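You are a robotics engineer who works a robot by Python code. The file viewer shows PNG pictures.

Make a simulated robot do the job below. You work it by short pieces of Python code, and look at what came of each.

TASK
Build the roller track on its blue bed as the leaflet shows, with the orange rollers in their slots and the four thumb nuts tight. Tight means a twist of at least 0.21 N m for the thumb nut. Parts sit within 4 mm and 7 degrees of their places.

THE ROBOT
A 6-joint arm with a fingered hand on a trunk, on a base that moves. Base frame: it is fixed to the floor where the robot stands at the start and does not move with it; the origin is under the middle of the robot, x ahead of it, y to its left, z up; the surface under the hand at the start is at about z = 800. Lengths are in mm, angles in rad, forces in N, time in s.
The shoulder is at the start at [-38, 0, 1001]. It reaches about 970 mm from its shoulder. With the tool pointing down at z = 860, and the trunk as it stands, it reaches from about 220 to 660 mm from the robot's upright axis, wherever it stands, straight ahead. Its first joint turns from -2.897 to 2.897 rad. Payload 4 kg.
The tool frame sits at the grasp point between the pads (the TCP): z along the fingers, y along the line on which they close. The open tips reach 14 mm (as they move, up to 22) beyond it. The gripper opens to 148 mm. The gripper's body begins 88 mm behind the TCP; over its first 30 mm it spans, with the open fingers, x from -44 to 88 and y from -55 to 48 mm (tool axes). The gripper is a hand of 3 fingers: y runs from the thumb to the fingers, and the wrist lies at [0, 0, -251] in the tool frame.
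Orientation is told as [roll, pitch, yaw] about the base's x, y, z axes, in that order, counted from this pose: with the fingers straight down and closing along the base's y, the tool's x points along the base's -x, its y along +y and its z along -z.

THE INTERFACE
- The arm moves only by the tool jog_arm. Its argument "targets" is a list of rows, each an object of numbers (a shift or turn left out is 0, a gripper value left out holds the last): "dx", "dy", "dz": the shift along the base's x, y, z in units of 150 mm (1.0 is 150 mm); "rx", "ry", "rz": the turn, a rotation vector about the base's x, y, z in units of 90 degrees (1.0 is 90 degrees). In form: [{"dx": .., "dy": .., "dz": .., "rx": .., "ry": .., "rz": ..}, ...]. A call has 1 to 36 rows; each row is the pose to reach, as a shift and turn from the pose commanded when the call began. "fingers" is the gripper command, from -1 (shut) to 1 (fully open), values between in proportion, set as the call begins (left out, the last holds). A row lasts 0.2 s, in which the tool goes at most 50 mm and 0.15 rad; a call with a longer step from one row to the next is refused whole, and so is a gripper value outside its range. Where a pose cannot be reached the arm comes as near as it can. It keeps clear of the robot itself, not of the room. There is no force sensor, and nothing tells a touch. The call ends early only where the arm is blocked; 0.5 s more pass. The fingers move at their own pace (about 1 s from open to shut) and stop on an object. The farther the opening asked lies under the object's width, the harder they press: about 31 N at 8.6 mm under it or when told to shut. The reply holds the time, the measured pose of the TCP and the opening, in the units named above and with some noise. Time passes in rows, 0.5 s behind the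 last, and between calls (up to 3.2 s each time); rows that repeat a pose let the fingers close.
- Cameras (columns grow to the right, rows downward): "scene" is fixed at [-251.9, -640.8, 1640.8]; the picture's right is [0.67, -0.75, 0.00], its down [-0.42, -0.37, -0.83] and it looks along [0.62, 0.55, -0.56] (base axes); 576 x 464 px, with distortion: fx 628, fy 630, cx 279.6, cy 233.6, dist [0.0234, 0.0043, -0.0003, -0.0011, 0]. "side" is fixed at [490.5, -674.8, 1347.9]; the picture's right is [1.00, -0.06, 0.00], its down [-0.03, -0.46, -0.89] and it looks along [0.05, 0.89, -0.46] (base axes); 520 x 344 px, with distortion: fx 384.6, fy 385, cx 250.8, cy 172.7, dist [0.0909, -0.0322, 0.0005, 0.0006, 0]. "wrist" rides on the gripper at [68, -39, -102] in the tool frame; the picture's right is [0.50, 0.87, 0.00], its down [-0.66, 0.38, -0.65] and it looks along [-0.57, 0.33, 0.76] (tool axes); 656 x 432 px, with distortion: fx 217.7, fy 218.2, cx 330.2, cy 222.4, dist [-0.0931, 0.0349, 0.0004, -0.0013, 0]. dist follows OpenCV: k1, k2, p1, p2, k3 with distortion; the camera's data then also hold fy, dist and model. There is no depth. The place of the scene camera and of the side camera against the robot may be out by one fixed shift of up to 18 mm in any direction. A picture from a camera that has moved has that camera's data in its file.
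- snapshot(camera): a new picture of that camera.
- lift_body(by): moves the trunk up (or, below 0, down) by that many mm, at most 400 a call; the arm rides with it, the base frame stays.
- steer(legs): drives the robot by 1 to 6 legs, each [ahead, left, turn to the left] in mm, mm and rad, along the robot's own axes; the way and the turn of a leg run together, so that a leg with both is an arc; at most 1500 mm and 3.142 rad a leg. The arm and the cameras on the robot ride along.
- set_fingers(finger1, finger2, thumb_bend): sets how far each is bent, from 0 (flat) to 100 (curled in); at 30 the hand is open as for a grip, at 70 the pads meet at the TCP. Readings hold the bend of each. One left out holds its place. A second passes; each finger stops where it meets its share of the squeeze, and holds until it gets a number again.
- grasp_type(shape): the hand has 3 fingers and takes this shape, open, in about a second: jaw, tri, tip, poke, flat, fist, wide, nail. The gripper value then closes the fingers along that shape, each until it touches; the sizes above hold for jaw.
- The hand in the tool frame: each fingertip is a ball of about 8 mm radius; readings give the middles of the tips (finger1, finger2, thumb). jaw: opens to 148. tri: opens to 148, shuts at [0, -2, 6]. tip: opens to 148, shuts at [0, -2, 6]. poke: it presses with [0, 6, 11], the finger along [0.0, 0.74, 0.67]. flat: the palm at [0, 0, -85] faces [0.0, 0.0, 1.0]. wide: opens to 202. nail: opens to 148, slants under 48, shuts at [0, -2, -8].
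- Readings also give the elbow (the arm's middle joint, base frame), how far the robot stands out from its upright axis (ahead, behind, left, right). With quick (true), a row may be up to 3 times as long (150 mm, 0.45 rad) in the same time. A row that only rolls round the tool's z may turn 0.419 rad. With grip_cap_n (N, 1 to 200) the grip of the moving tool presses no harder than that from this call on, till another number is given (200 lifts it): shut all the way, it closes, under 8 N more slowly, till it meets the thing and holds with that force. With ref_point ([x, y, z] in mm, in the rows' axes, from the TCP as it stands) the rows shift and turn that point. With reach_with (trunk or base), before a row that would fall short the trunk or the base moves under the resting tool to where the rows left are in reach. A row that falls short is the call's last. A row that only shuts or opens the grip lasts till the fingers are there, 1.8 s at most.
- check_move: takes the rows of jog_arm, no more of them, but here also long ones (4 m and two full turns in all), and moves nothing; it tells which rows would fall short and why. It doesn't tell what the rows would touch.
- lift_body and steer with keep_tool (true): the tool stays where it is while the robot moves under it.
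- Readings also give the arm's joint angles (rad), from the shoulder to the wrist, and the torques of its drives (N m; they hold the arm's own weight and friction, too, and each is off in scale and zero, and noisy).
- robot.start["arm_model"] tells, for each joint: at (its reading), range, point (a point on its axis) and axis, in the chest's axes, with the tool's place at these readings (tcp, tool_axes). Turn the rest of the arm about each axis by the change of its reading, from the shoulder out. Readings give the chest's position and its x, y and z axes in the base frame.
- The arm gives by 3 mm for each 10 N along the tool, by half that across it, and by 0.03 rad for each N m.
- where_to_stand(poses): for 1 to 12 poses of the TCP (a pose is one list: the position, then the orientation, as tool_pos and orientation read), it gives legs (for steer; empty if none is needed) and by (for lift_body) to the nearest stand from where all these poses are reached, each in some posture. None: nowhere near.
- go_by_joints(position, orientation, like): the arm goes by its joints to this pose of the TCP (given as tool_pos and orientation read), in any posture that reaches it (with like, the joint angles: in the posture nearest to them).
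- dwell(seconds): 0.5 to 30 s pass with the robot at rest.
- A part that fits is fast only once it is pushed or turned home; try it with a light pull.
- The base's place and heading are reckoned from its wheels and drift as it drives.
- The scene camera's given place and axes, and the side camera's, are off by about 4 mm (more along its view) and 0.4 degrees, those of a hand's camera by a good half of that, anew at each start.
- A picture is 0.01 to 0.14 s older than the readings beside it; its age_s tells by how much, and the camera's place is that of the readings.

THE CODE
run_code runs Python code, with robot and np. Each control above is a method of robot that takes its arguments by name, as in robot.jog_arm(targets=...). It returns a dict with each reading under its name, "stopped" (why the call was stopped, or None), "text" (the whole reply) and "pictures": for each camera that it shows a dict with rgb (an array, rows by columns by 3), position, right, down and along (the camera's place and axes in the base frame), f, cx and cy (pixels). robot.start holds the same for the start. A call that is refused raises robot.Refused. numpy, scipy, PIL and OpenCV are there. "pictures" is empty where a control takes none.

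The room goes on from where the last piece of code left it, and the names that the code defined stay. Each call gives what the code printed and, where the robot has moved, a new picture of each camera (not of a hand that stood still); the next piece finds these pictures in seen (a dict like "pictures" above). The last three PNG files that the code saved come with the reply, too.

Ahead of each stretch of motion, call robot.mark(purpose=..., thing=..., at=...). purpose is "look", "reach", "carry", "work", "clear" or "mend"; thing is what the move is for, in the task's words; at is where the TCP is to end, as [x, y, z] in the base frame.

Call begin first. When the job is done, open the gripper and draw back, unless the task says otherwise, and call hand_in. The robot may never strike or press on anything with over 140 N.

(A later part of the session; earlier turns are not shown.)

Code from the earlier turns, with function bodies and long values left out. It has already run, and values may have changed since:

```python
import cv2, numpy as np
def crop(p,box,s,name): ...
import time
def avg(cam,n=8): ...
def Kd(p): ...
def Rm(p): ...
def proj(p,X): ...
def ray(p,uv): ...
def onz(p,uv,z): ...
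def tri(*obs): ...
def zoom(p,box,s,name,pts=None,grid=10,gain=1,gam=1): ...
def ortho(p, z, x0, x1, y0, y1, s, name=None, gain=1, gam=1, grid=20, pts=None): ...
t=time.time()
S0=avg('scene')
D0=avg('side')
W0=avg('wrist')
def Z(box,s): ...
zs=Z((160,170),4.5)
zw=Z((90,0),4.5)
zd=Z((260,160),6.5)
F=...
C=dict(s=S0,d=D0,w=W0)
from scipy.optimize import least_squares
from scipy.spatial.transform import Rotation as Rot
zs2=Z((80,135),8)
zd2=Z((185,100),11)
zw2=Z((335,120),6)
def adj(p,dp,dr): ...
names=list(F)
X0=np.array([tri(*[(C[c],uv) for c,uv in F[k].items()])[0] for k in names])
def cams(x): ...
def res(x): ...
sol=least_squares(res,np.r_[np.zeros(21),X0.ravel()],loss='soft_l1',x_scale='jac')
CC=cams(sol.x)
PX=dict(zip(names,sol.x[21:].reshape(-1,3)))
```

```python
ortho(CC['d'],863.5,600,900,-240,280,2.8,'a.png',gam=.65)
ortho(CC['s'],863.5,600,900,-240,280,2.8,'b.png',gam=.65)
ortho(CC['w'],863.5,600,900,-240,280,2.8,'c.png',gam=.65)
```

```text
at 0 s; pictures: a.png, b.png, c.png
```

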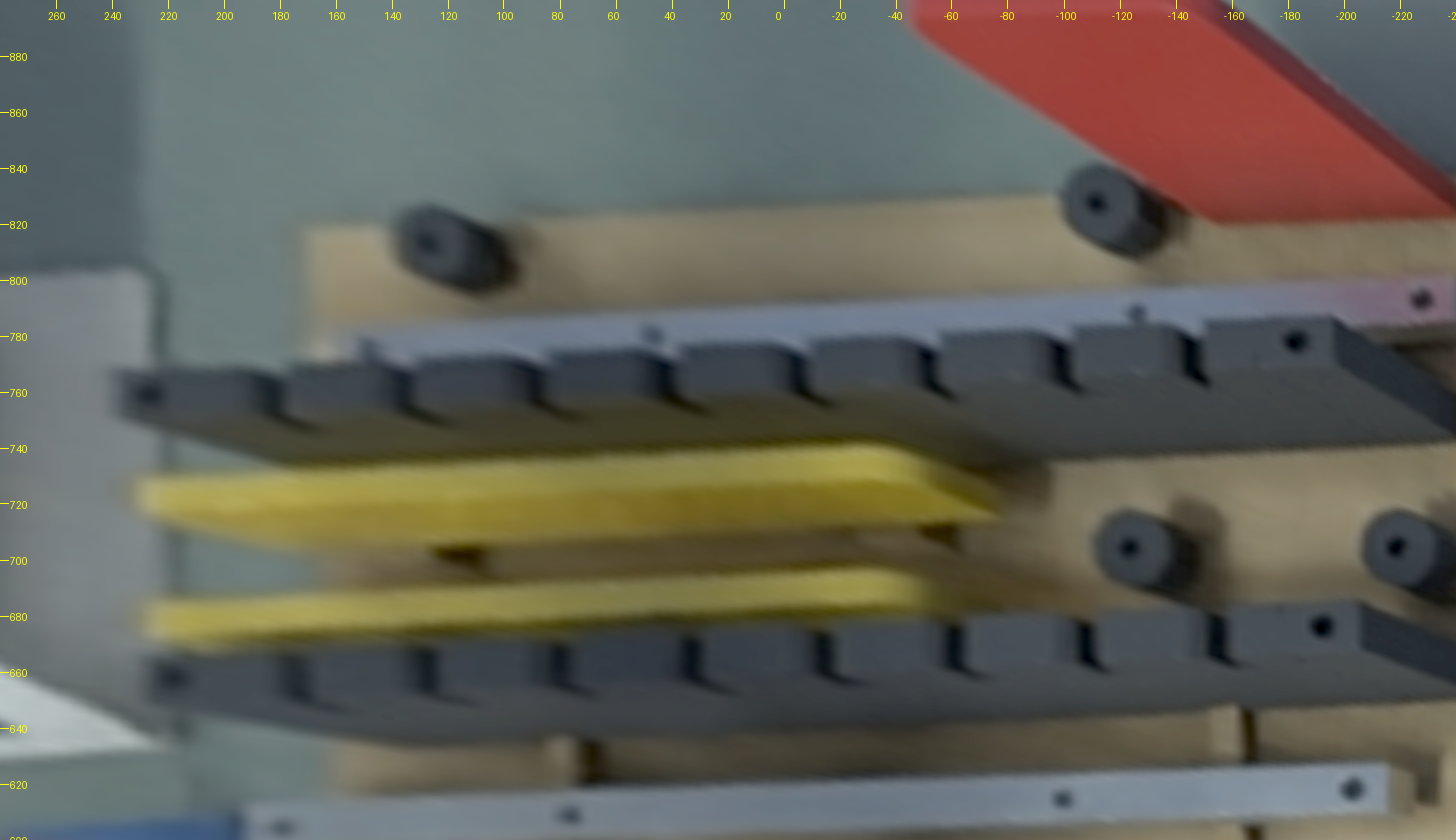

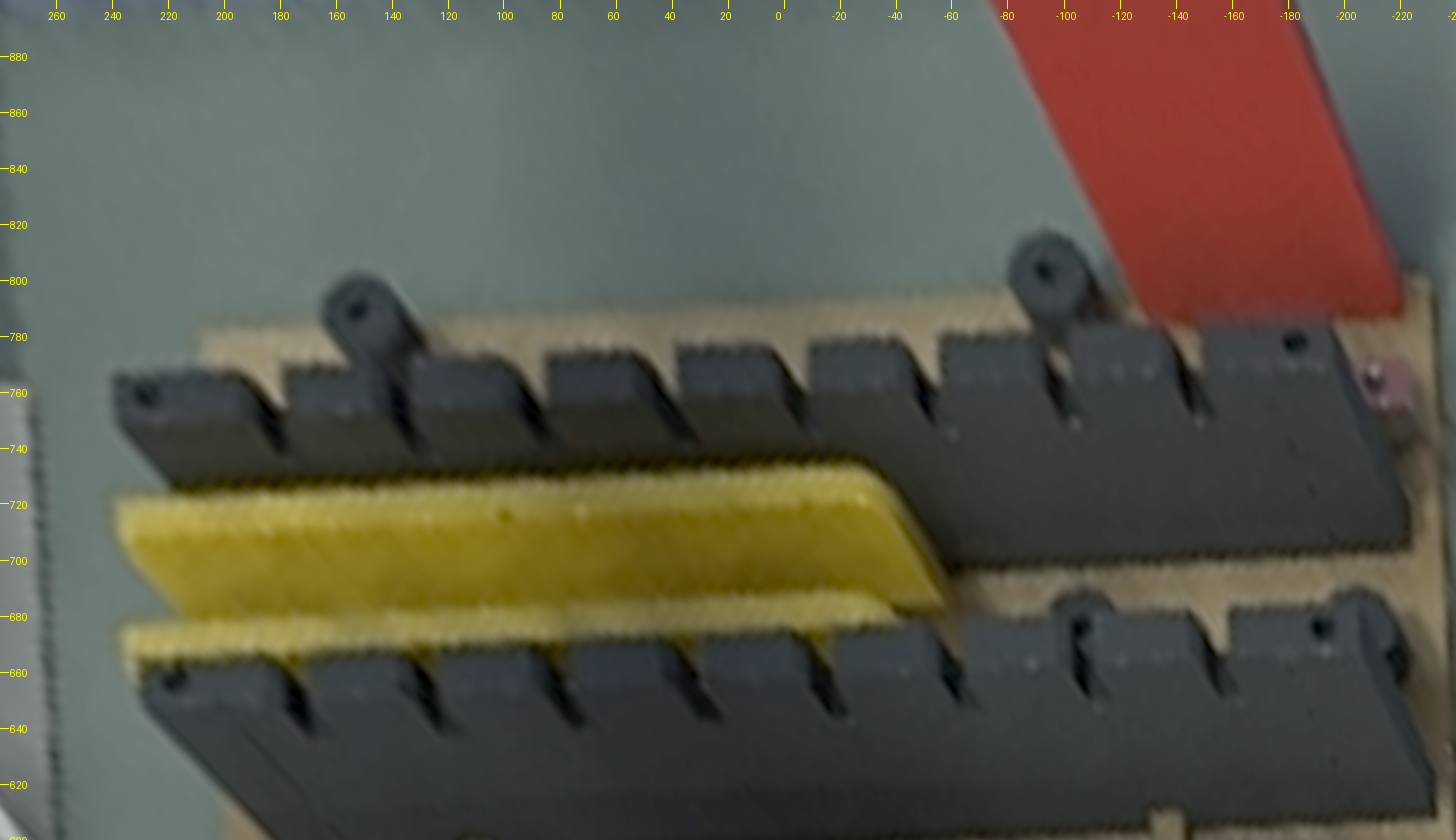

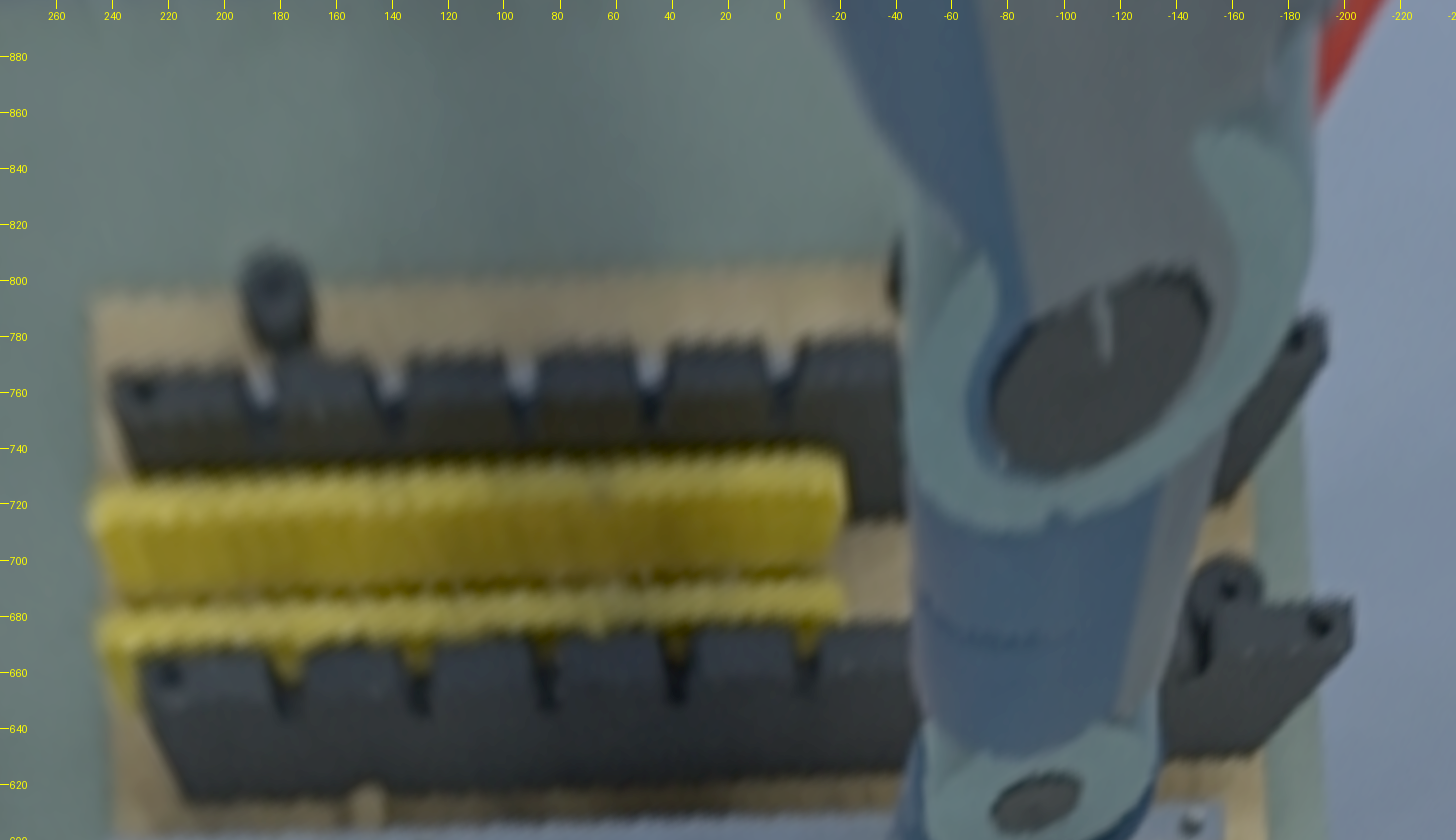

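```python
h=np.pi/2
tests={
'railA':[[669,-38,850,0,0,h]],
'railB':[[772,-38,850,0,0,-h]],
'red':[[862,-140,900,0,0,h]],
'nut2':[[854,-67,822,0,0,0]],
'placeA':[[410,460,850,0,0,h],[410,460,930,0,0,h]],
'placeB':[[590,470,850,0,0,-h],[590,470,930,0,0,-h]],
'FL':[[570,730,880,0,0,0]],
'A+':[[669,-38,850,0,0,h],[410,460,850,0,0,h],[590,470,850,0,0,h]],
'B+':[[772,-38,850,0,0,-h],[590,470,850,0,0,-h],[410,460,850,0,0,-h]],
'roll':[[450,-150,825,0,0,0],[450,210,825,0,0,0],[483,680,860,0,0,0],[508,350,860,0,0,0]],
'all':[[862,-140,900,0,0,h],[570,730,880,0,0,0]],
}
for k,v in tests.items():
    try:
        r=robot.where_to_stand(poses=v); print(k,r['text'])
    except Exception as e: print(k,e)
for uv in [(88,251),(365,408),(515,238),(230,150)]:
    print(uv,onz(CC['s'],uv,803))
zoom(S0,(0,200,420,464),3.3,'a.png',gam=.7,grid=20)
zoom(D0,(0,150,260,344),5,'b.png',gam=.7,grid=20)
zoom(S0,(140,50,270,180),9,'c.png',gam=.7,grid=20)
```

```text
railA legs: [[75.0, 75.0, 0.0]]
by: 100.0
railB legs: [[525.0, -525.0, 0.0]]
by: 0.0
red legs: [[525.0, -525.0, 0.0]]
by: 0.0
nut2 legs: [[600.0, -525.0, 0.0]]
by: 0.0
placeA legs: [[75.0, 75.0, 0.0]]
by: 0.0
placeB legs: [[75.0, 300.0, 0.0]]
by: 100.0
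FL legs: [[75.0, 450.0, 0.0]]
by: 100.0
A+ legs: [[75.0, 150.0, 0.0]]
by: 100.0
B+ legs: None
by: None
roll legs: [[75.0, 300.0, 0.0]]
by: 100.0
all legs: None
by: None
(88, 251) [317.19  473.311 803.   ]
(365, 408) [ 368.18  -261.805  803.   ]
(515, 238) [1013.824 -228.434  803.   ]
(230, 150) [889.547 598.563 803.   ]
at 0 s; pictures: scene, wrist, side, a.png, b.png, c.png
```

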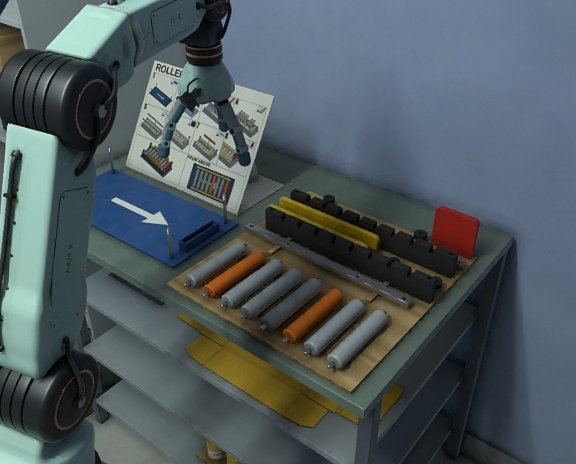

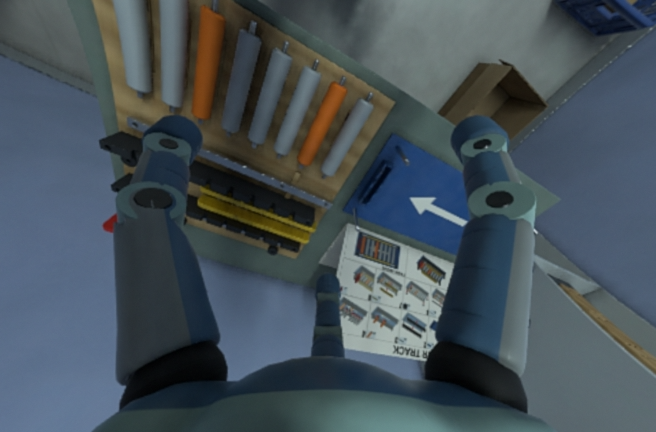

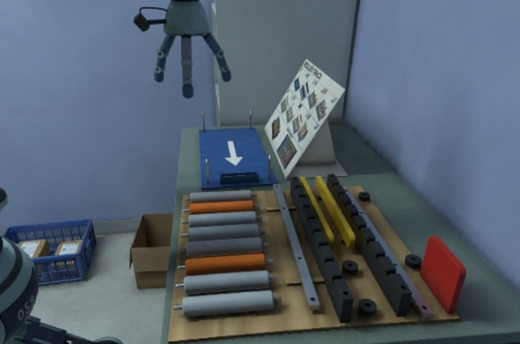

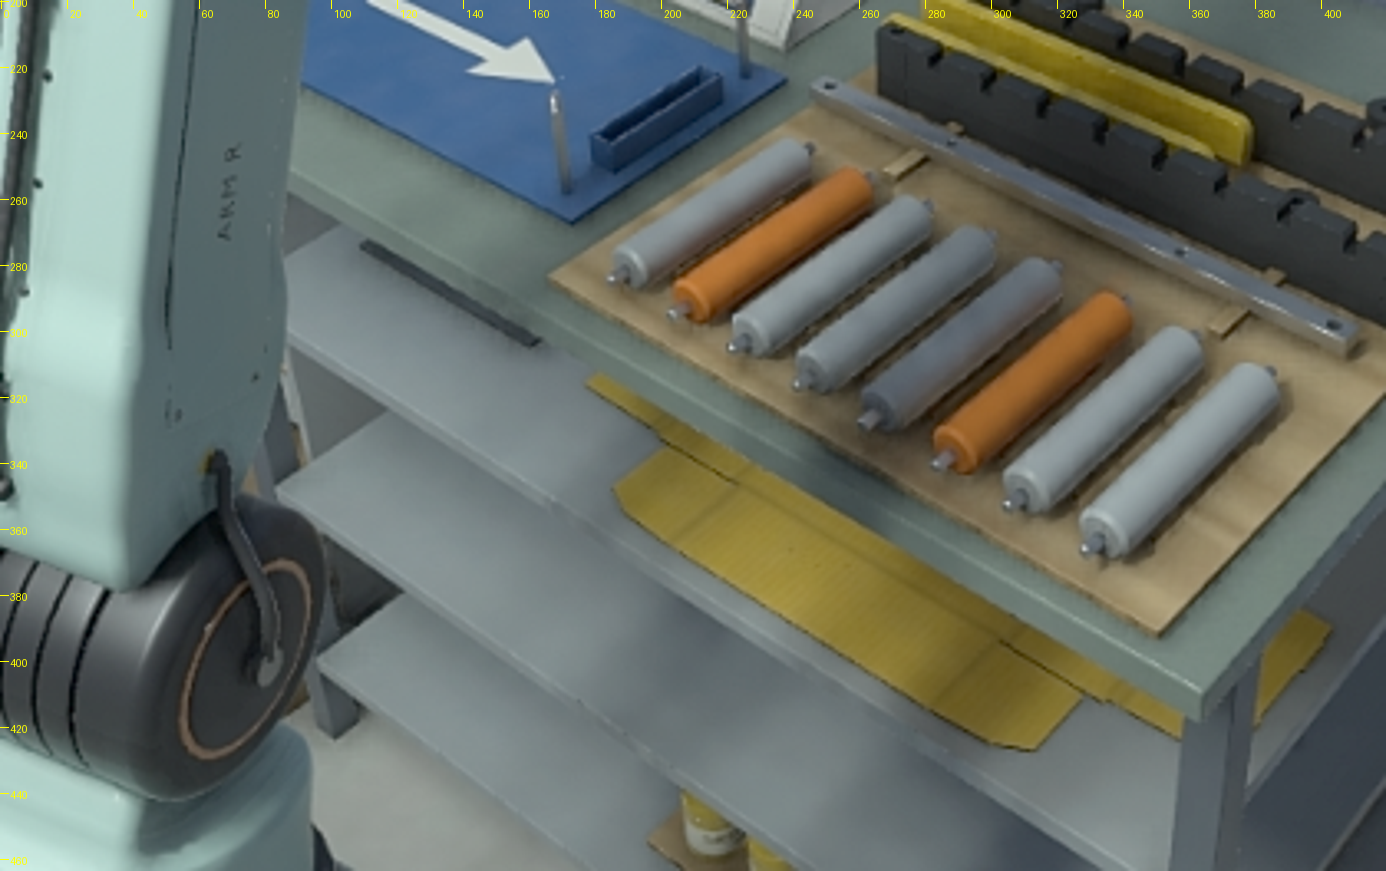

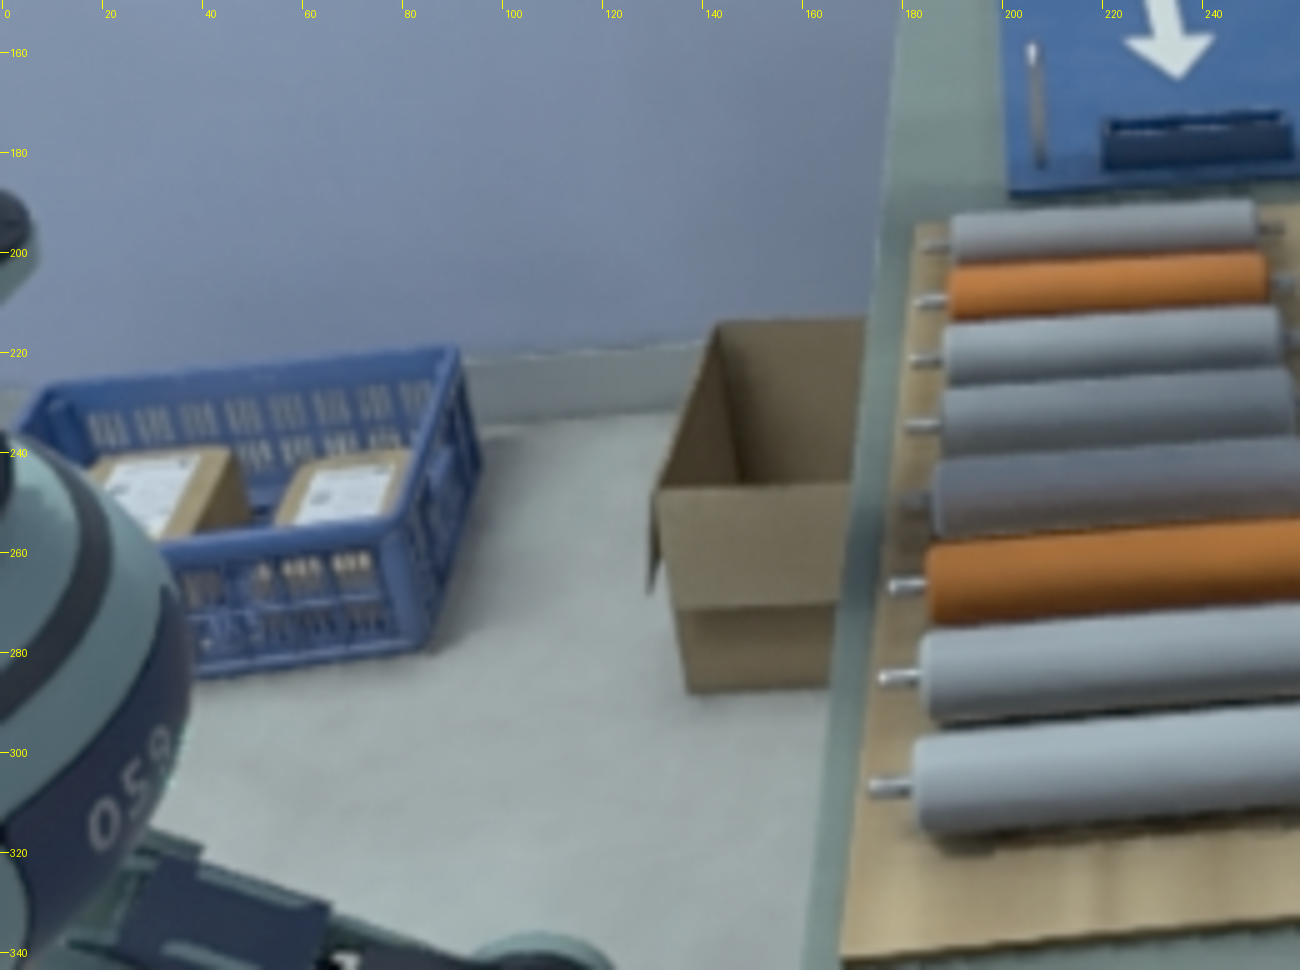

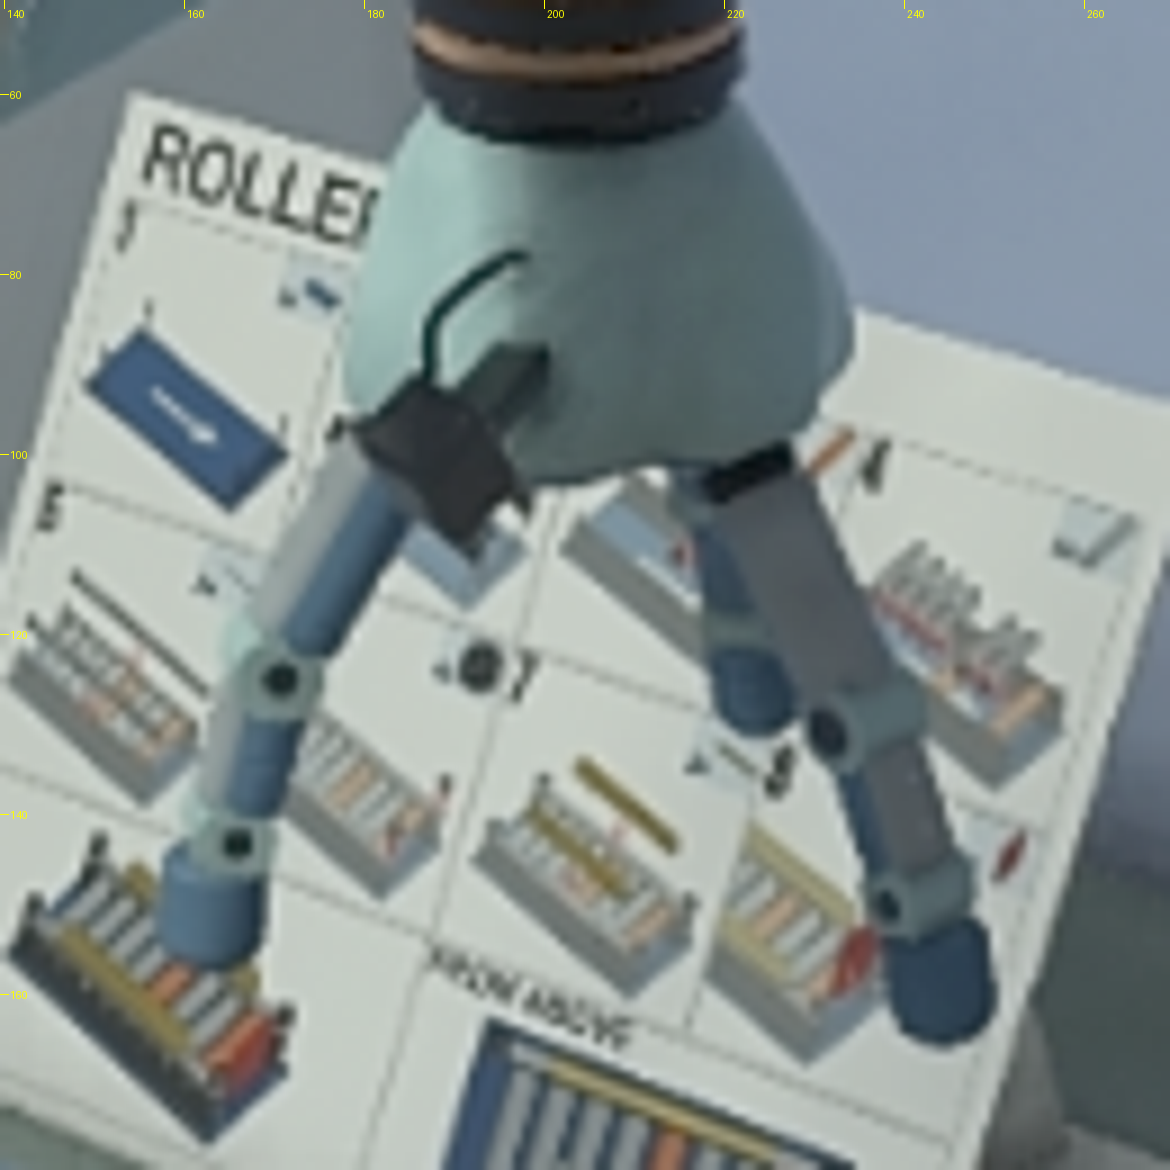

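```python
R0=np.array([[-1,0,0],[0,1,0],[0,0,-1.]]).T
def Rof(o): return Rot.from_euler('xyz',o).as_matrix()@R0
def oof(R): return Rot.from_matrix(R@R0.T).as_euler('xyz')
cmdP=np.array(robot.start['tool_pos']); cmdR=Rof([0,0,0])
def row(p,R,P0=None,Rr=None):
    P0=cmdP if P0 is None else P0; Rr=cmdR if Rr is None else Rr
    d=(np.array(p,float)-P0)/150; rv=Rot.from_matrix(R@Rr.T).as_rotvec()/(np.pi/2)
    return dict(dx=float(d[0]),dy=float(d[1]),dz=float(d[2]),rx=float(rv[0]),ry=float(rv[1]),rz=float(rv[2]))
for x in (600,660,680,700,720,760,790):
    r=robot.check_move(targets=[row([x,0,850],Rof([0,0,h]))]); print(x,r['text'])
for x in (700,720,740,750,760,770,780):
    r=robot.where_to_stand(poses=[[x,0,850,0,0,h]]); print(x,r['text'].replace('\n',' '))
```

```text
600 would fall short: row 1 (row 1: joint 6 at its end (1 is at the shoulder); short by 24.0 mm and 0.105 rad; no clear posture reaches the last pose from here; it does with the base 71.0 mm ahead and 71.0 to the left; it does with the tool turned by [-0.192, -0.192, 0.0] rad about the base axes; with reach_with the robot looks for a place from which the rows are in reach)
fingertips at the last pose, as now bent (base frame): [[560.0, -72.0, 844.0], [560.0, 70.0, 844.0], [683.0, -1.0, 844.0]]
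660 would fall short: row 1 (row 1: joint 6 at its end (1 is at the shoulder); short by 26.0 mm and 0.105 rad; no clear posture reaches the last pose from here; it does with the base 71.0 mm ahead and 71.0 to the left; it does with the tool turned by [-0.192, -0.192, 0.0] rad about the base axes; with reach_with the robot looks for a place from which the rows are in reach)
fingertips at the last pose, as now bent (base frame): [[620.0, -72.0, 844.0], [620.0, 70.0, 844.0], [743.0, -1.0, 844.0]]
680 would fall short: row 1 (row 1: joint 6 at its end (1 is at the shoulder); short by 30.0 mm and 0.122 rad; no clear posture reaches the last pose from here; it does with the base 71.0 mm ahead and 71.0 to the left; it does with the tool turned by [-0.367, -0.367, 0.0] rad about the base axes; with reach_with the robot looks for a place from which the rows are in reach)
fingertips at the last pose, as now bent (base frame): [[640.0, -72.0, 844.0], [640.0, 70.0, 844.0], [763.0, -1.0, 844.0]]
700 would fall short: row 1 (row 1: joint 6 at its end (1 is at the shoulder); short by 38.0 mm and 0.14 rad; no clear posture reaches the last pose from here; it does with the base 71.0 mm ahead and 71.0 to the left and the trunk moved by 150.0; it does with the tool turned by [-0.367, -0.367, 0.0] rad about the base axes; with reach_with the robot looks for a place from which the rows are in reach)
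fingertips at the last pose, as now bent (base frame): [[660.0, -72.0, 844.0], [660.0, 70.0, 844.0], [783.0, -1.0, 844.0]]
720 would fall short: row 1 (row 1: the arm is stretched; short by 71.0 mm and 0.244 rad; no clear posture reaches the last pose from here; it does with the base 71.0 mm ahead and 71.0 to the left and the trunk moved by 150.0; with reach_with the robot looks for a place from which the rows are in reach)
fingertips at the last pose, as now bent (base frame): [[680.0, -72.0, 844.0], [680.0, 70.0, 844.0], [803.0, -1.0, 844.0]]
760 would fall short: row 1 (row 1: the arm is stretched; short by 132.0 mm and 0.419 rad; no clear posture reaches the last pose from here; it does with the base 141.0 mm ahead and 141.0 to the left and the trunk moved by 150.0; with reach_with the robot looks for a place from which the rows are in reach)
fingertips at the last pose, as now bent (base frame): [[720.0, -72.0, 844.0], [720.0, 70.0, 844.0], [843.0, -1.0, 844.0]]
790 would fall short: row 1 (row 1: the arm is stretched; short by 177.0 mm and 0.559 rad; no clear posture reaches the last pose from here; it does with the base 212.0 mm ahead and 212.0 to the left; with reach_with the robot looks for a place from which the rows are in reach)
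fingertips at the last pose, as now bent (base frame): [[750.0, -72.0, 844.0], [750.0, 70.0, 844.0], [873.0, -1.0, 844.0]]
700 legs: [[525.0, -525.0, 0.0]] by: 0.0
720 legs: [[525.0, -525.0, 0.0]] by: 0.0
740 legs: [[525.0, -525.0, 0.0]] by: 100.0
750 legs: [[600.0, -525.0, 0.0]] by: 0.0
760 legs: [[600.0, -525.0, 0.0]] by: 0.0
770 legs: [[600.0, -525.0, 0.0]] by: 0.0
780 legs: [[600.0, -525.0, 0.0]] by: 0.0
at 0 s; pictures: scene, wrist, side
```

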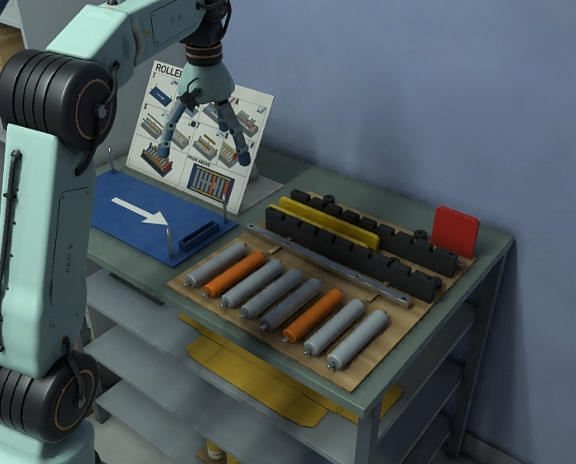

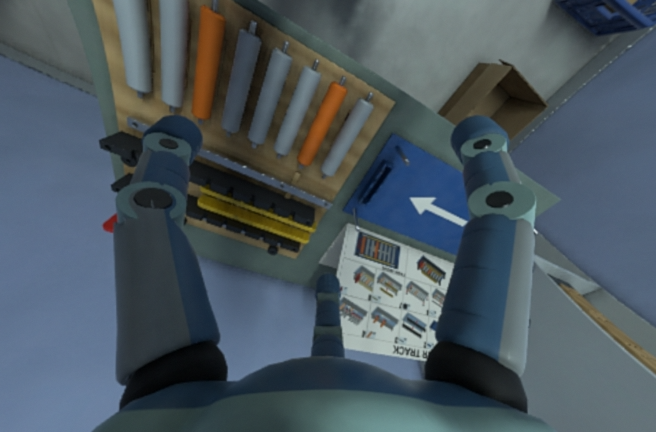

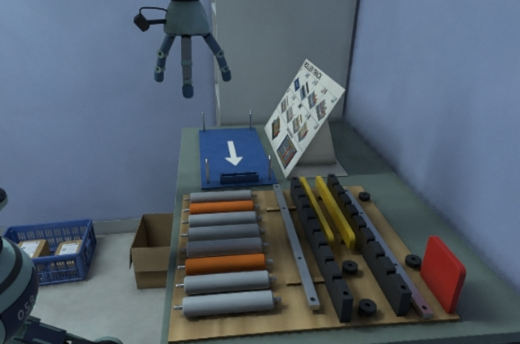

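```python
AM=robot.start['arm_model']
JI=[0,1,3,4,5,6]
q0=np.array(AM['at'])[JI]; JP=np.array(AM['point'])[JI]; JA=np.array(AM['axis'])[JI]; JA/=np.linalg.norm(JA,axis=1)[:,None]
JR=np.array(AM['range'])[JI]
def fk_chest(q):
    R=np.eye(3);t=np.zeros(3)
    for i in range(6):
        Ri=Rot.from_rotvec(JA[i]*(q[i]-q0[i])).as_matrix()
        t=t+R@(JP[i]-Ri@JP[i]); R=R@Ri
    return R@np.array(AM['tcp'])+t, R@np.array(AM['tool_axes']).T
def ik(p,R,cp,cA,qi):
    pc=cA@(np.array(p)-cp); Rc=cA@R
    def f(q):
        a,b=fk_chest(q); return np.r_[a-pc,200*Rot.from_matrix(b@Rc.T).as_rotvec()]
    s=least_squares(f,np.clip(qi,JR[:,0]+1e-3,JR[:,1]-1e-3),bounds=(JR[:,0],JR[:,1]))
    return s.x,np.linalg.norm(s.fun)
cp0=np.array(robot.start['chest position']); cA0=np.array(robot.start['chest axes'])
a,b=fk_chest(q0); print(cA0.T@a+cp0, cA0.T@b)
for x in (640,660,670,680,700,720,740):
    r=robot.check_move(targets=[row([x,0,850],Rof([0,0,-h]))]); print(x,r['text'].split('\n')[0], ik([x,0,850],Rof([0,0,-h]),cp0,cA0,q0))
for x in (700,720,740,750,760,770,780):
    r=robot.where_to_stand(poses=[[x,0,850,0,0,-h]]); print(x,r['text'].replace('\n',' '))
for y in (-680,-700,-720,-740,-760):
    r=robot.check_move(targets=[row([-30,y,850],Rof([0,0,-h]))]); print(y,r['text'].split('\n')[0][:200], ik([-30,y,850],Rof([0,0,-h]),cp0,cA0,q0+[1.9,0,0,0,0,0]))
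```

```text
[ 410.652  136.1   1147.698] [[-1.  0.  0.]
 [ 0.  1.  0.]
 [-0. -0. -1.]]
640 every row is in reach (array([ 0.   ,  0.807,  0.877,  0.   ,  1.26 , -0.   ]), np.float64(7.888772218598653e-14))
660 every row is in reach (array([ 0.   ,  0.905,  0.682,  0.   ,  1.357, -0.   ]), np.float64(2.0797946857547167e-13))
670 every row is in reach (array([ 0.   ,  0.972,  0.545,  0.   ,  1.427, -0.   ]), np.float64(9.095075778715256e-14))
680 every row is in reach (array([ 0.   ,  1.114,  0.255,  0.   ,  1.576, -0.   ]), np.float64(1.237746781955342e-13))
700 would fall short: row 1 (row 1: the arm is stretched; short by 38.0 mm and 0.14 rad; the last pose is in reach with the trunk moved by 150.0 mm; with reach_with the robot looks for a place from which the rows are in reach) (array([ 0.   ,  1.137,  0.211,  0.   ,  1.549, -0.   ]), np.float64(12.297195069496148))
720 would fall short: row 1 (row 1: the arm is stretched; short by 71.0 mm and 0.244 rad; no clear posture reaches the last pose from here; it does with the base 100.0 mm ahead and 0.0 to the left; it does with the tool turned by [0.0, -0.524, 0.0] rad about the base axes; with reach_with the robot looks for a place from which the rows are in reach) (array([ 0.   ,  1.139,  0.211,  0.   ,  1.498, -0.   ]), np.float64(24.673466193175173))
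740 would fall short: row 1 (row 1: the arm is stretched; short by 102.0 mm and 0.332 rad; no clear posture reaches the last pose from here; it does with the base 100.0 mm ahead and 0.0 to the left and the trunk moved by 150.0; it does with the tool turned by [0.0, -0.524, 0.0] rad about the base axes; with reach_with the robot looks for a place from which the rows are in reach) (array([ 0.   ,  1.143,  0.211,  0.   ,  1.446, -0.   ]), np.float64(37.04064830429645))
700 legs: [[525.0, -525.0, 0.0]] by: 0.0
720 legs: [[525.0, -525.0, 0.0]] by: 0.0
740 legs: [[525.0, -525.0, 0.0]] by: 100.0
750 legs: [[600.0, -525.0, 0.0]] by: 0.0
760 legs: [[600.0, -525.0, 0.0]] by: 0.0
770 legs: [[600.0, -525.0, 0.0]] by: 0.0
780 legs: [[600.0, -525.0, 0.0]] by: 0.0
-680 every row is in reach (array([ 1.589,  1.018,  0.851,  0.206,  1.281, -1.649]), np.float64(1.761494653461365e-13))
-700 every row is in reach (array([ 1.589,  1.121,  0.645,  0.201,  1.383, -1.627]), np.float64(5.669946006110375e-13))
-720 would fall short: row 1 (row 1: the arm is stretched; short by 5.0 mm and 0.0 rad; the last pose is in reach with the trunk moved by 50.0 mm; with reach_with the robot looks for a place from which the (array([ 1.588,  1.333,  0.211,  0.197,  1.594, -1.583]), np.float64(1.786107001718661))
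-740 would fall short: row 1 (row 1: the arm is stretched; short by 29.0 mm and 0.052 rad; no clear posture reaches the last pose from here; it does with the base 0.0 mm ahead and -100.0 to the left; it do (array([ 1.588,  1.335,  0.211,  0.199,  1.543, -1.583]), np.float64(14.185944332534044))
-760 would fall short: row 1 (row 1: the arm is stretched; short by 55.0 mm and 0.07 rad; no clear posture reaches the last pose from here; it does with the base 0.0 mm ahead and -100.0 to the left; it doe (array([ 1.588,  1.338,  0.211,  0.2  ,  1.492, -1.583]), np.float64(26.55912378388492))
at 0 s; pictures: scene, wrist, side
```

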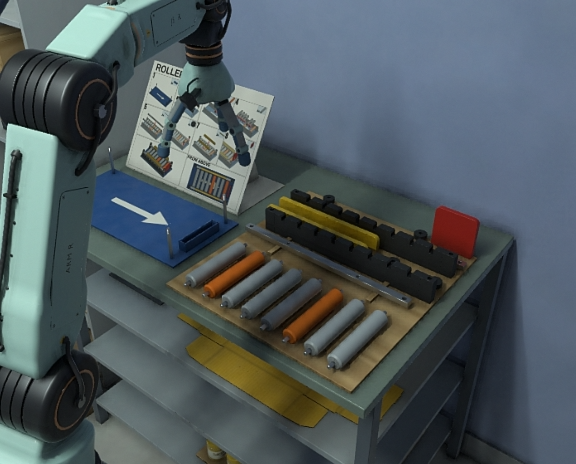

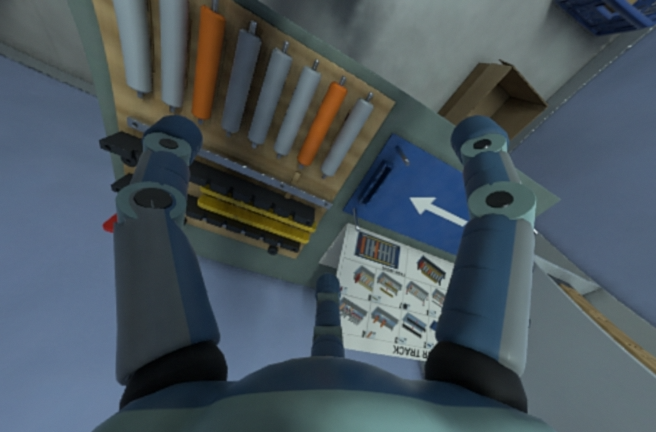

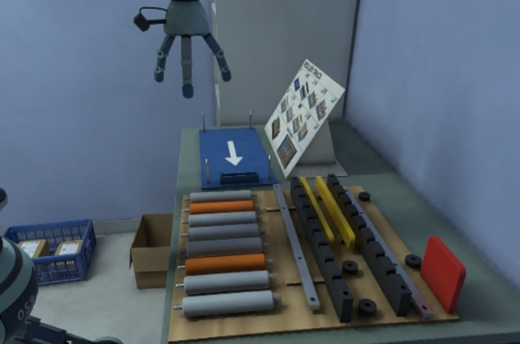

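```python
for y in (-450,-375,-300,-225,-150,-75,0,75,150,300,450):
    r=robot.where_to_stand(poses=[[735,y,850,0,0,-h],[150,y+560,850,0,0,0]]); print(y,r['text'].replace('\n',' '))
zs3=Z((140,50),9)
G={'leaf_BR':dict(s=zs2(1262,643),d=zd2(1110,862),w=zw2(78,617)),
'leaf_BL':dict(s=zs2(367,240),d=zd2(870,318)),
'leaf_TL':dict(s=zs3(130,90),d=(160+585/4-.5,40+73/4-.5)),
'leaf_TR':dict(s=(120+926/6-.5,50+277/6-.5),d=(160+743/4-.5,40+201/4-.5)),
}
for k,o in G.items():
    X,e=tri(*[(CC[c],uv) for c,uv in o.items()]); print(k,np.round(X,1),e)
ortho(CC['w'],822.5,340,640,-200,260,3.2,'a.png',gam=.7)
ortho(CC['s'],822.5,340,640,-200,260,3.2,'b.png',gam=.7)
ortho(CC['d'],822.5,340,640,-200,260,3.2,'c.png',gam=.7)
```

```text
-450 legs: [[150.0, -450.0, 0.0]] by: 100.0
-375 legs: [[150.0, -375.0, 0.0]] by: 100.0
-300 legs: [[150.0, -375.0, 0.0]] by: 100.0
-225 legs: [[75.0, -225.0, 0.0], [0.0, 0.0, -0.524]] by: 100.0
-150 legs: [[75.0, -150.0, 0.0], [0.0, 0.0, -0.524]] by: 100.0
-75 legs: [[75.0, -75.0, 0.0], [0.0, 0.0, -0.524]] by: 100.0
0 legs: [[75.0, 0.0, 0.0], [0.0, 0.0, -0.524]] by: 100.0
75 legs: [[75.0, 75.0, 0.0], [0.0, 0.0, -0.524]] by: 100.0
150 legs: [[75.0, 150.0, 0.0], [0.0, 0.0, -0.524]] by: 100.0
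300 legs: [[75.0, 300.0, 0.0], [0.0, 0.0, -0.524]] by: 100.0
450 legs: [[75.0, 450.0, 0.0], [0.0, 0.0, -0.524]] by: 100.0
leaf_BR [652.5 331.2 803.6] [array([-0.5, -0.6]), array([0.2, 0.3]), array([-0.2, -0.4])]
leaf_BL [624.9 748.6 804.7] [array([-0. ,  0.5]), array([ 0.1, -0.3])]
leaf_TL [ 774.8  760.5 1066.6] [array([ 0. , -0.4]), array([-0.1,  0.2])]
leaf_TR [ 804.7  342.6 1063.6] [array([-0. ,  0.1]), array([ 0.1, -0.1])]
at 0 s; pictures: scene, wrist, side, a.png, b.png, c.png
```

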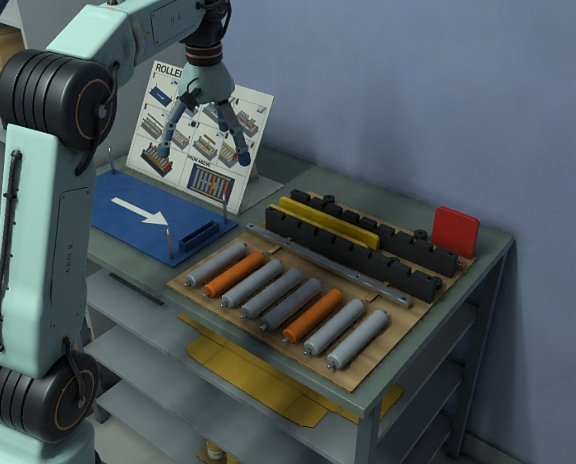

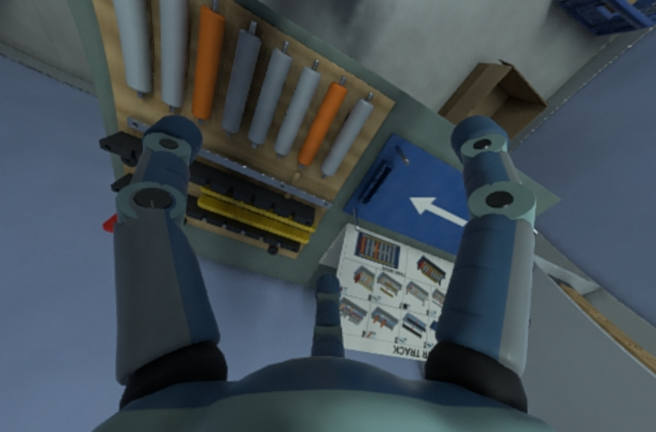

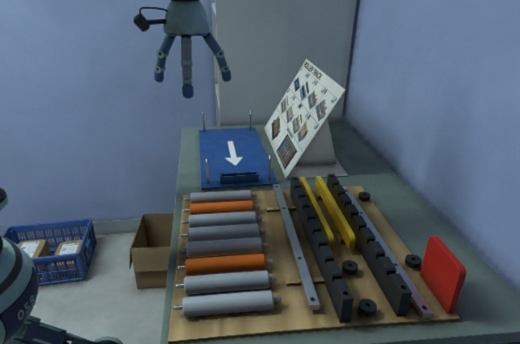

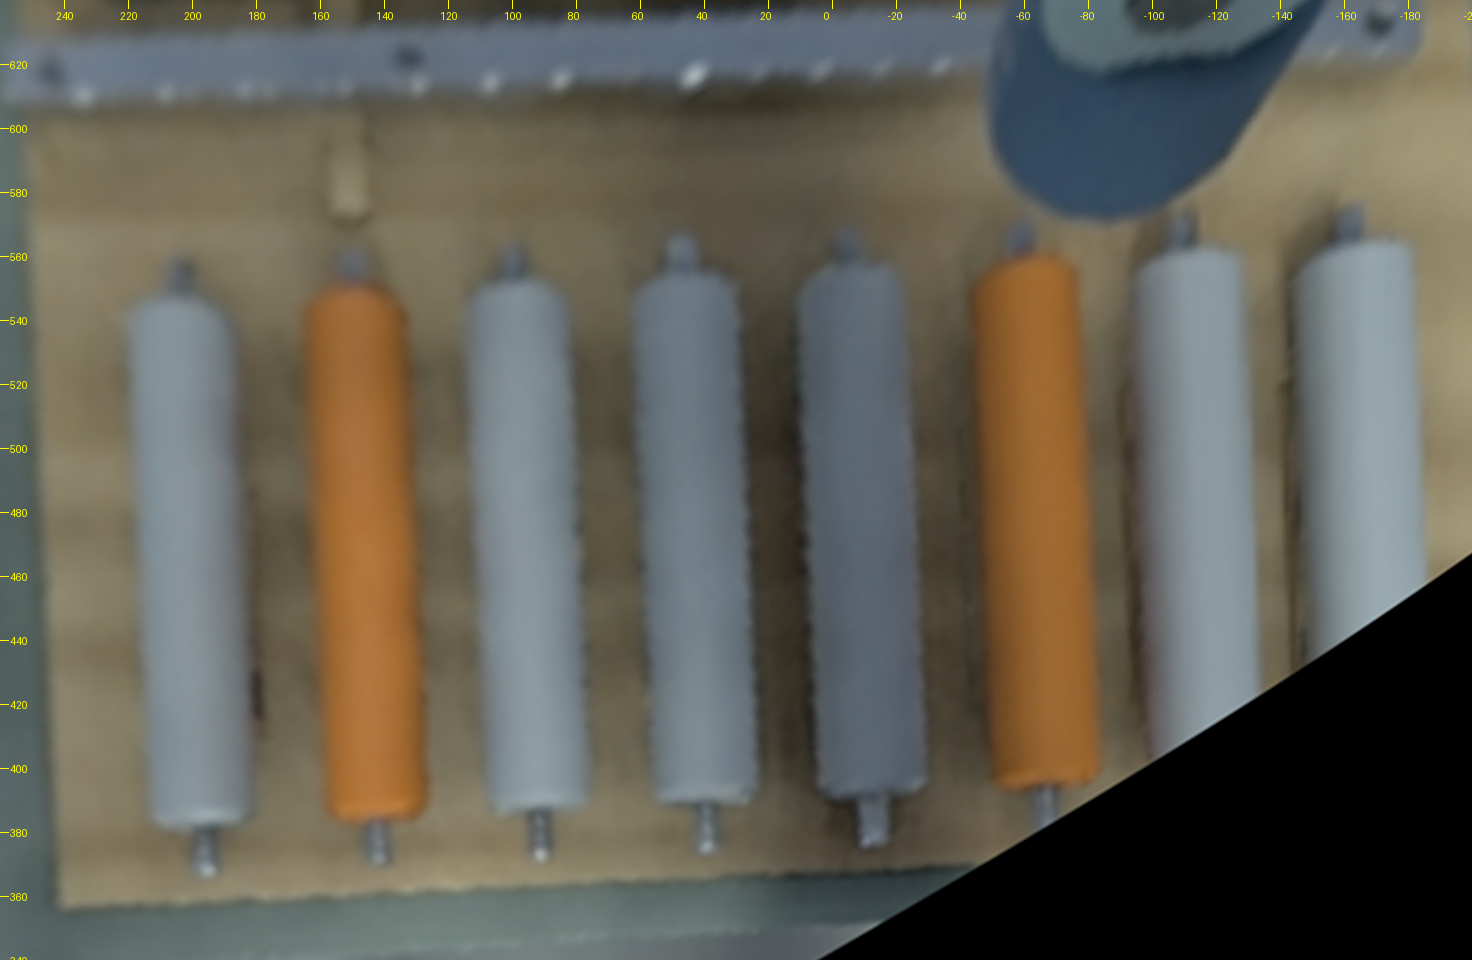

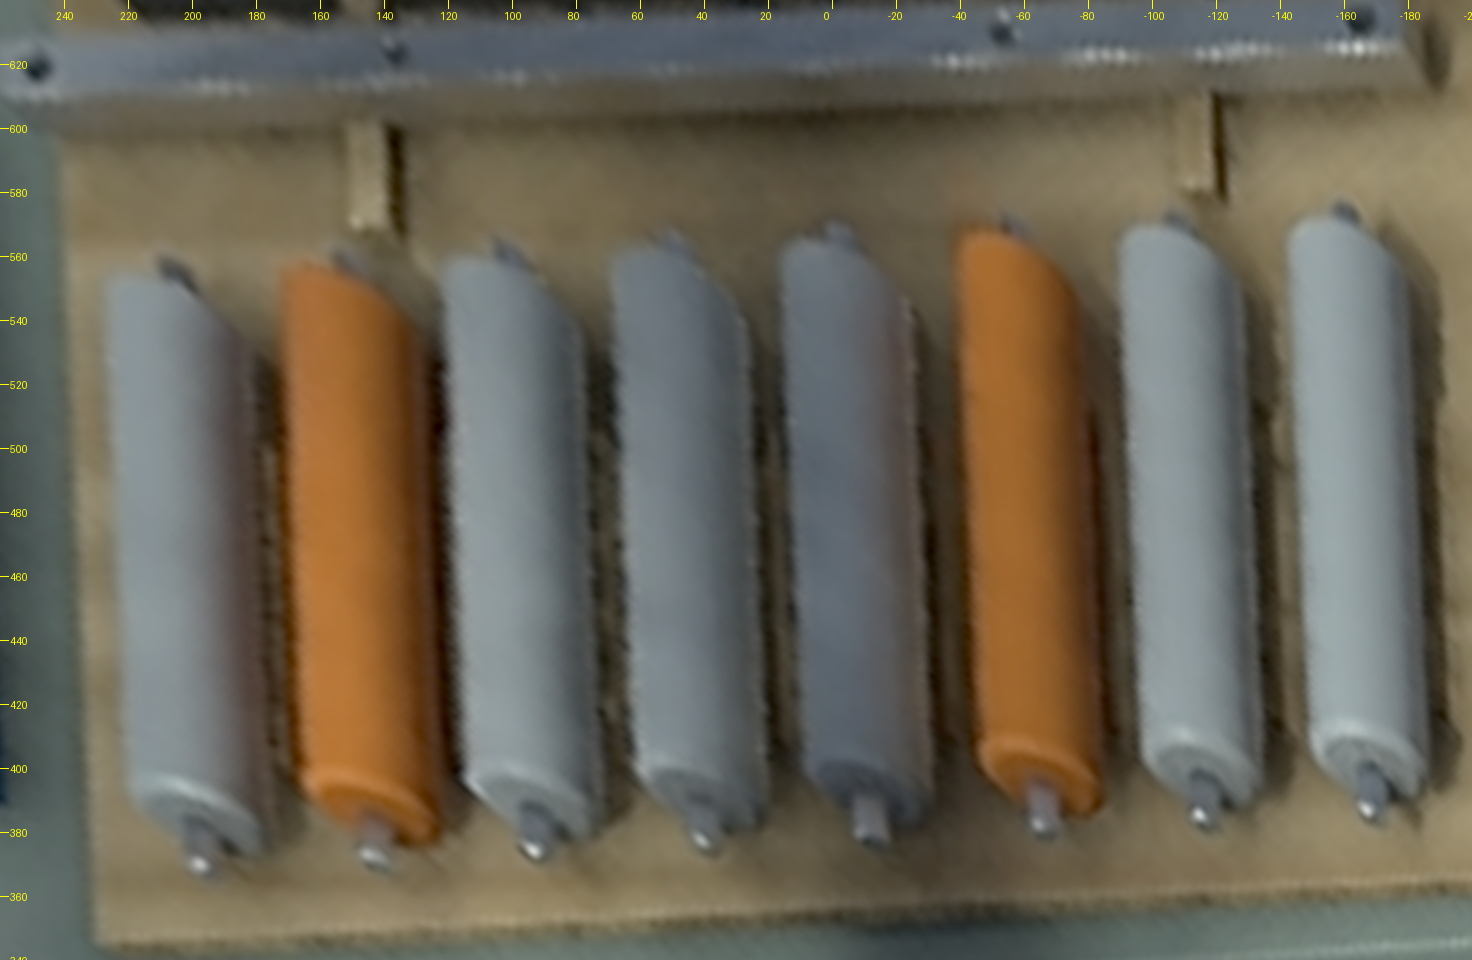

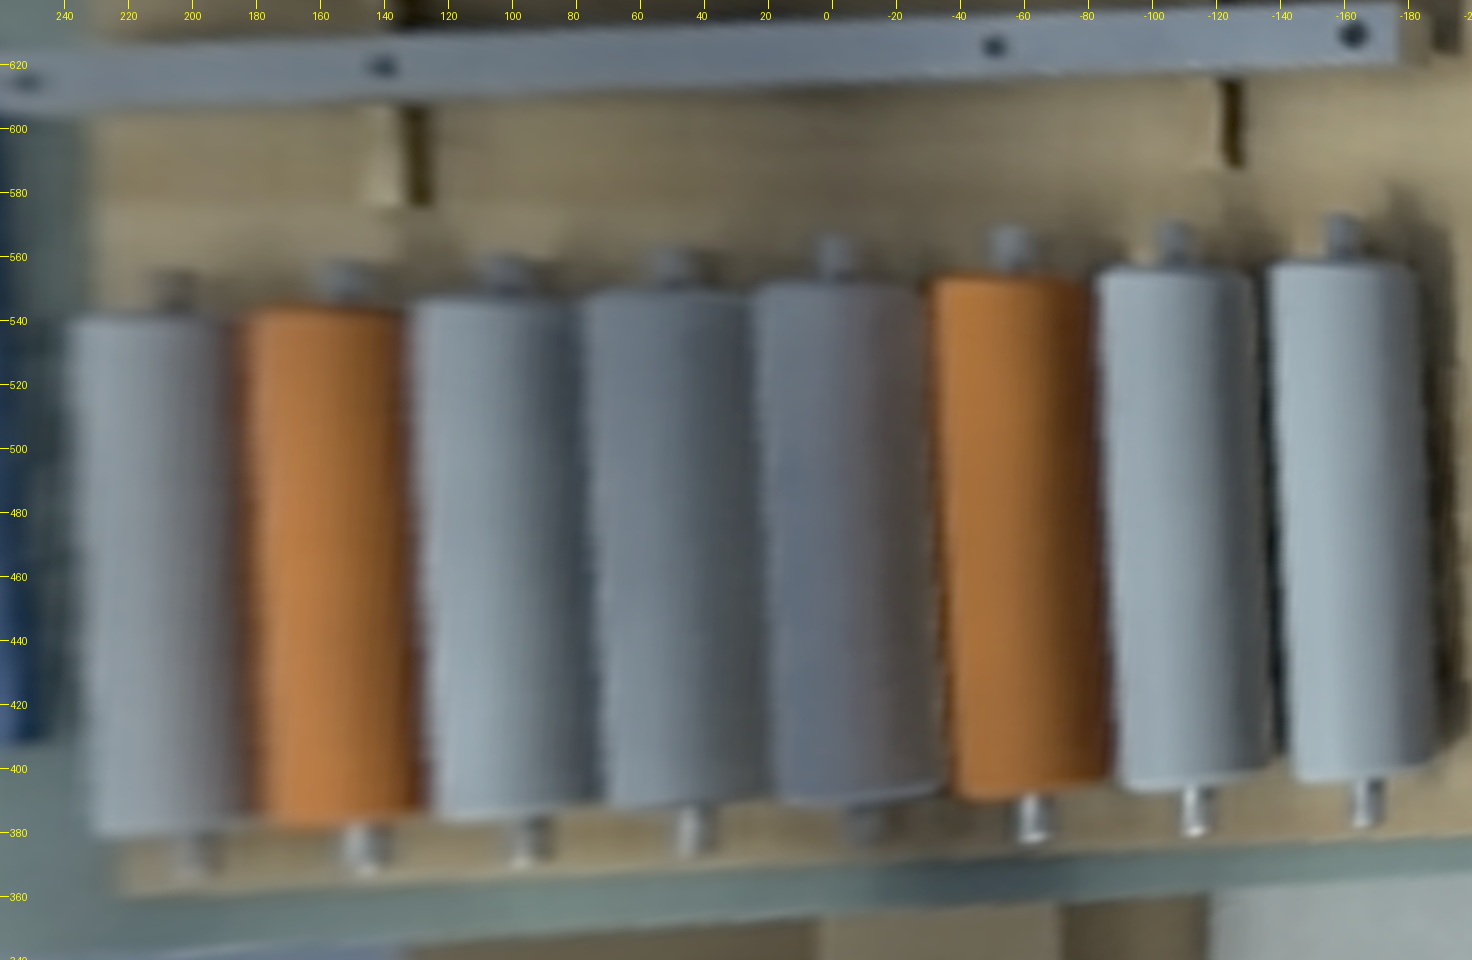

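```python
LAST=None
def show(r):
    global LAST
    LAST=r
    print('t',r.get('time'),'stopped:',r['stopped'],'| pos',r['tool_pos'],'ori',r['orientation'],'w',r['gripper_width'],'\n  tips',r['fingertips'],'bend',r['bend'],'\n  q',r['joint angles'],'tq',r['joint torques'],'\n  base',r['robot x, y, heading'],'chest',r['chest position'],r['chest axes'][0],'travel',r['trunk travel left (down, up)'],'out',r['stands out'])
def sync(r):
    global cmdP,cmdR
    cmdP=np.array(r['tool_pos'],float); cmdR=Rof(r['orientation'])
def fv(w): return float(np.clip(2*w/148-1,-1,1))
def Y(deg,roll=0,pitch=0): return Rof([np.radians(roll),np.radians(pitch),np.radians(deg)])
robot.mark(purpose='reach',thing='near side rail',at=[663,-38,848])
r=robot.lift_body(by=150,keep_tool=True); show(r); print(r['text'][:300])
r=robot.steer(legs=[[100,-230,0]]); show(r); sync(r)
```

```text
t 2.9 stopped: None | pos [409.6, 135.0, 1145.5] ori [0.0, 0.001, 0.001] w 147.8 
  tips [[70.7, 40.6, 6.4], [-71.4, 40.8, 6.2], [0.7, -82.1, 6.2]] bend [30.0, 30.0, 30.0] 
  q [-0.328, 0.122, 0.0, 1.798, -0.035, 1.129, -1.229] tq [-0.44, -12.6, -1.16, -6.77, -0.16, -0.02, 0.08] 
  base [0.0, 1.1, 0.0] chest [-45.3, 0.1, 1154.9] [0.995, 0.0, -0.0995] travel [-300.0, 17.0] out [493.0, 260.0, 334.0, 260.0]
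time: 2.9
tool_pos: [409.6, 135.0, 1145.5]
orientation: [0.0, 0.001, 0.001]
gripper_width: 147.8
shape: jaw
bend: [30.0, 30.0, 30.0]
fingertips: [[70.7, 40.6, 6.4], [-71.4, 40.8, 6.2], [0.7, -82.1, 6.2]]
joint angles: [-0.328, 0.122, 0.0, 1.798, -0.035, 1.129, -1.229]
joint torques: [-0.44, -12.6, -
t 5.6 stopped: None | pos [507.6, -89.5, 1146.1] ori [0.0, -0.001, 0.003] w 147.8 
  tips [[70.7, 40.6, 6.4], [-71.4, 40.8, 6.2], [0.7, -82.1, 6.2]] bend [30.0, 30.0, 30.0] 
  q [-0.328, 0.12, 0.0, 1.796, -0.035, 1.131, -1.229] tq [-0.89, -11.95, -1.27, -6.68, -0.3, -0.05, 0.18] 
  base [96.4, -225.4, -0.001] chest [52.5, -225.4, 1154.1] [0.9951, 0.0017, -0.0991] travel [-300.0, 17.0] out [492.0, 260.0, 335.0, 260.0]
at 6 s; pictures: scene, wrist, side
```

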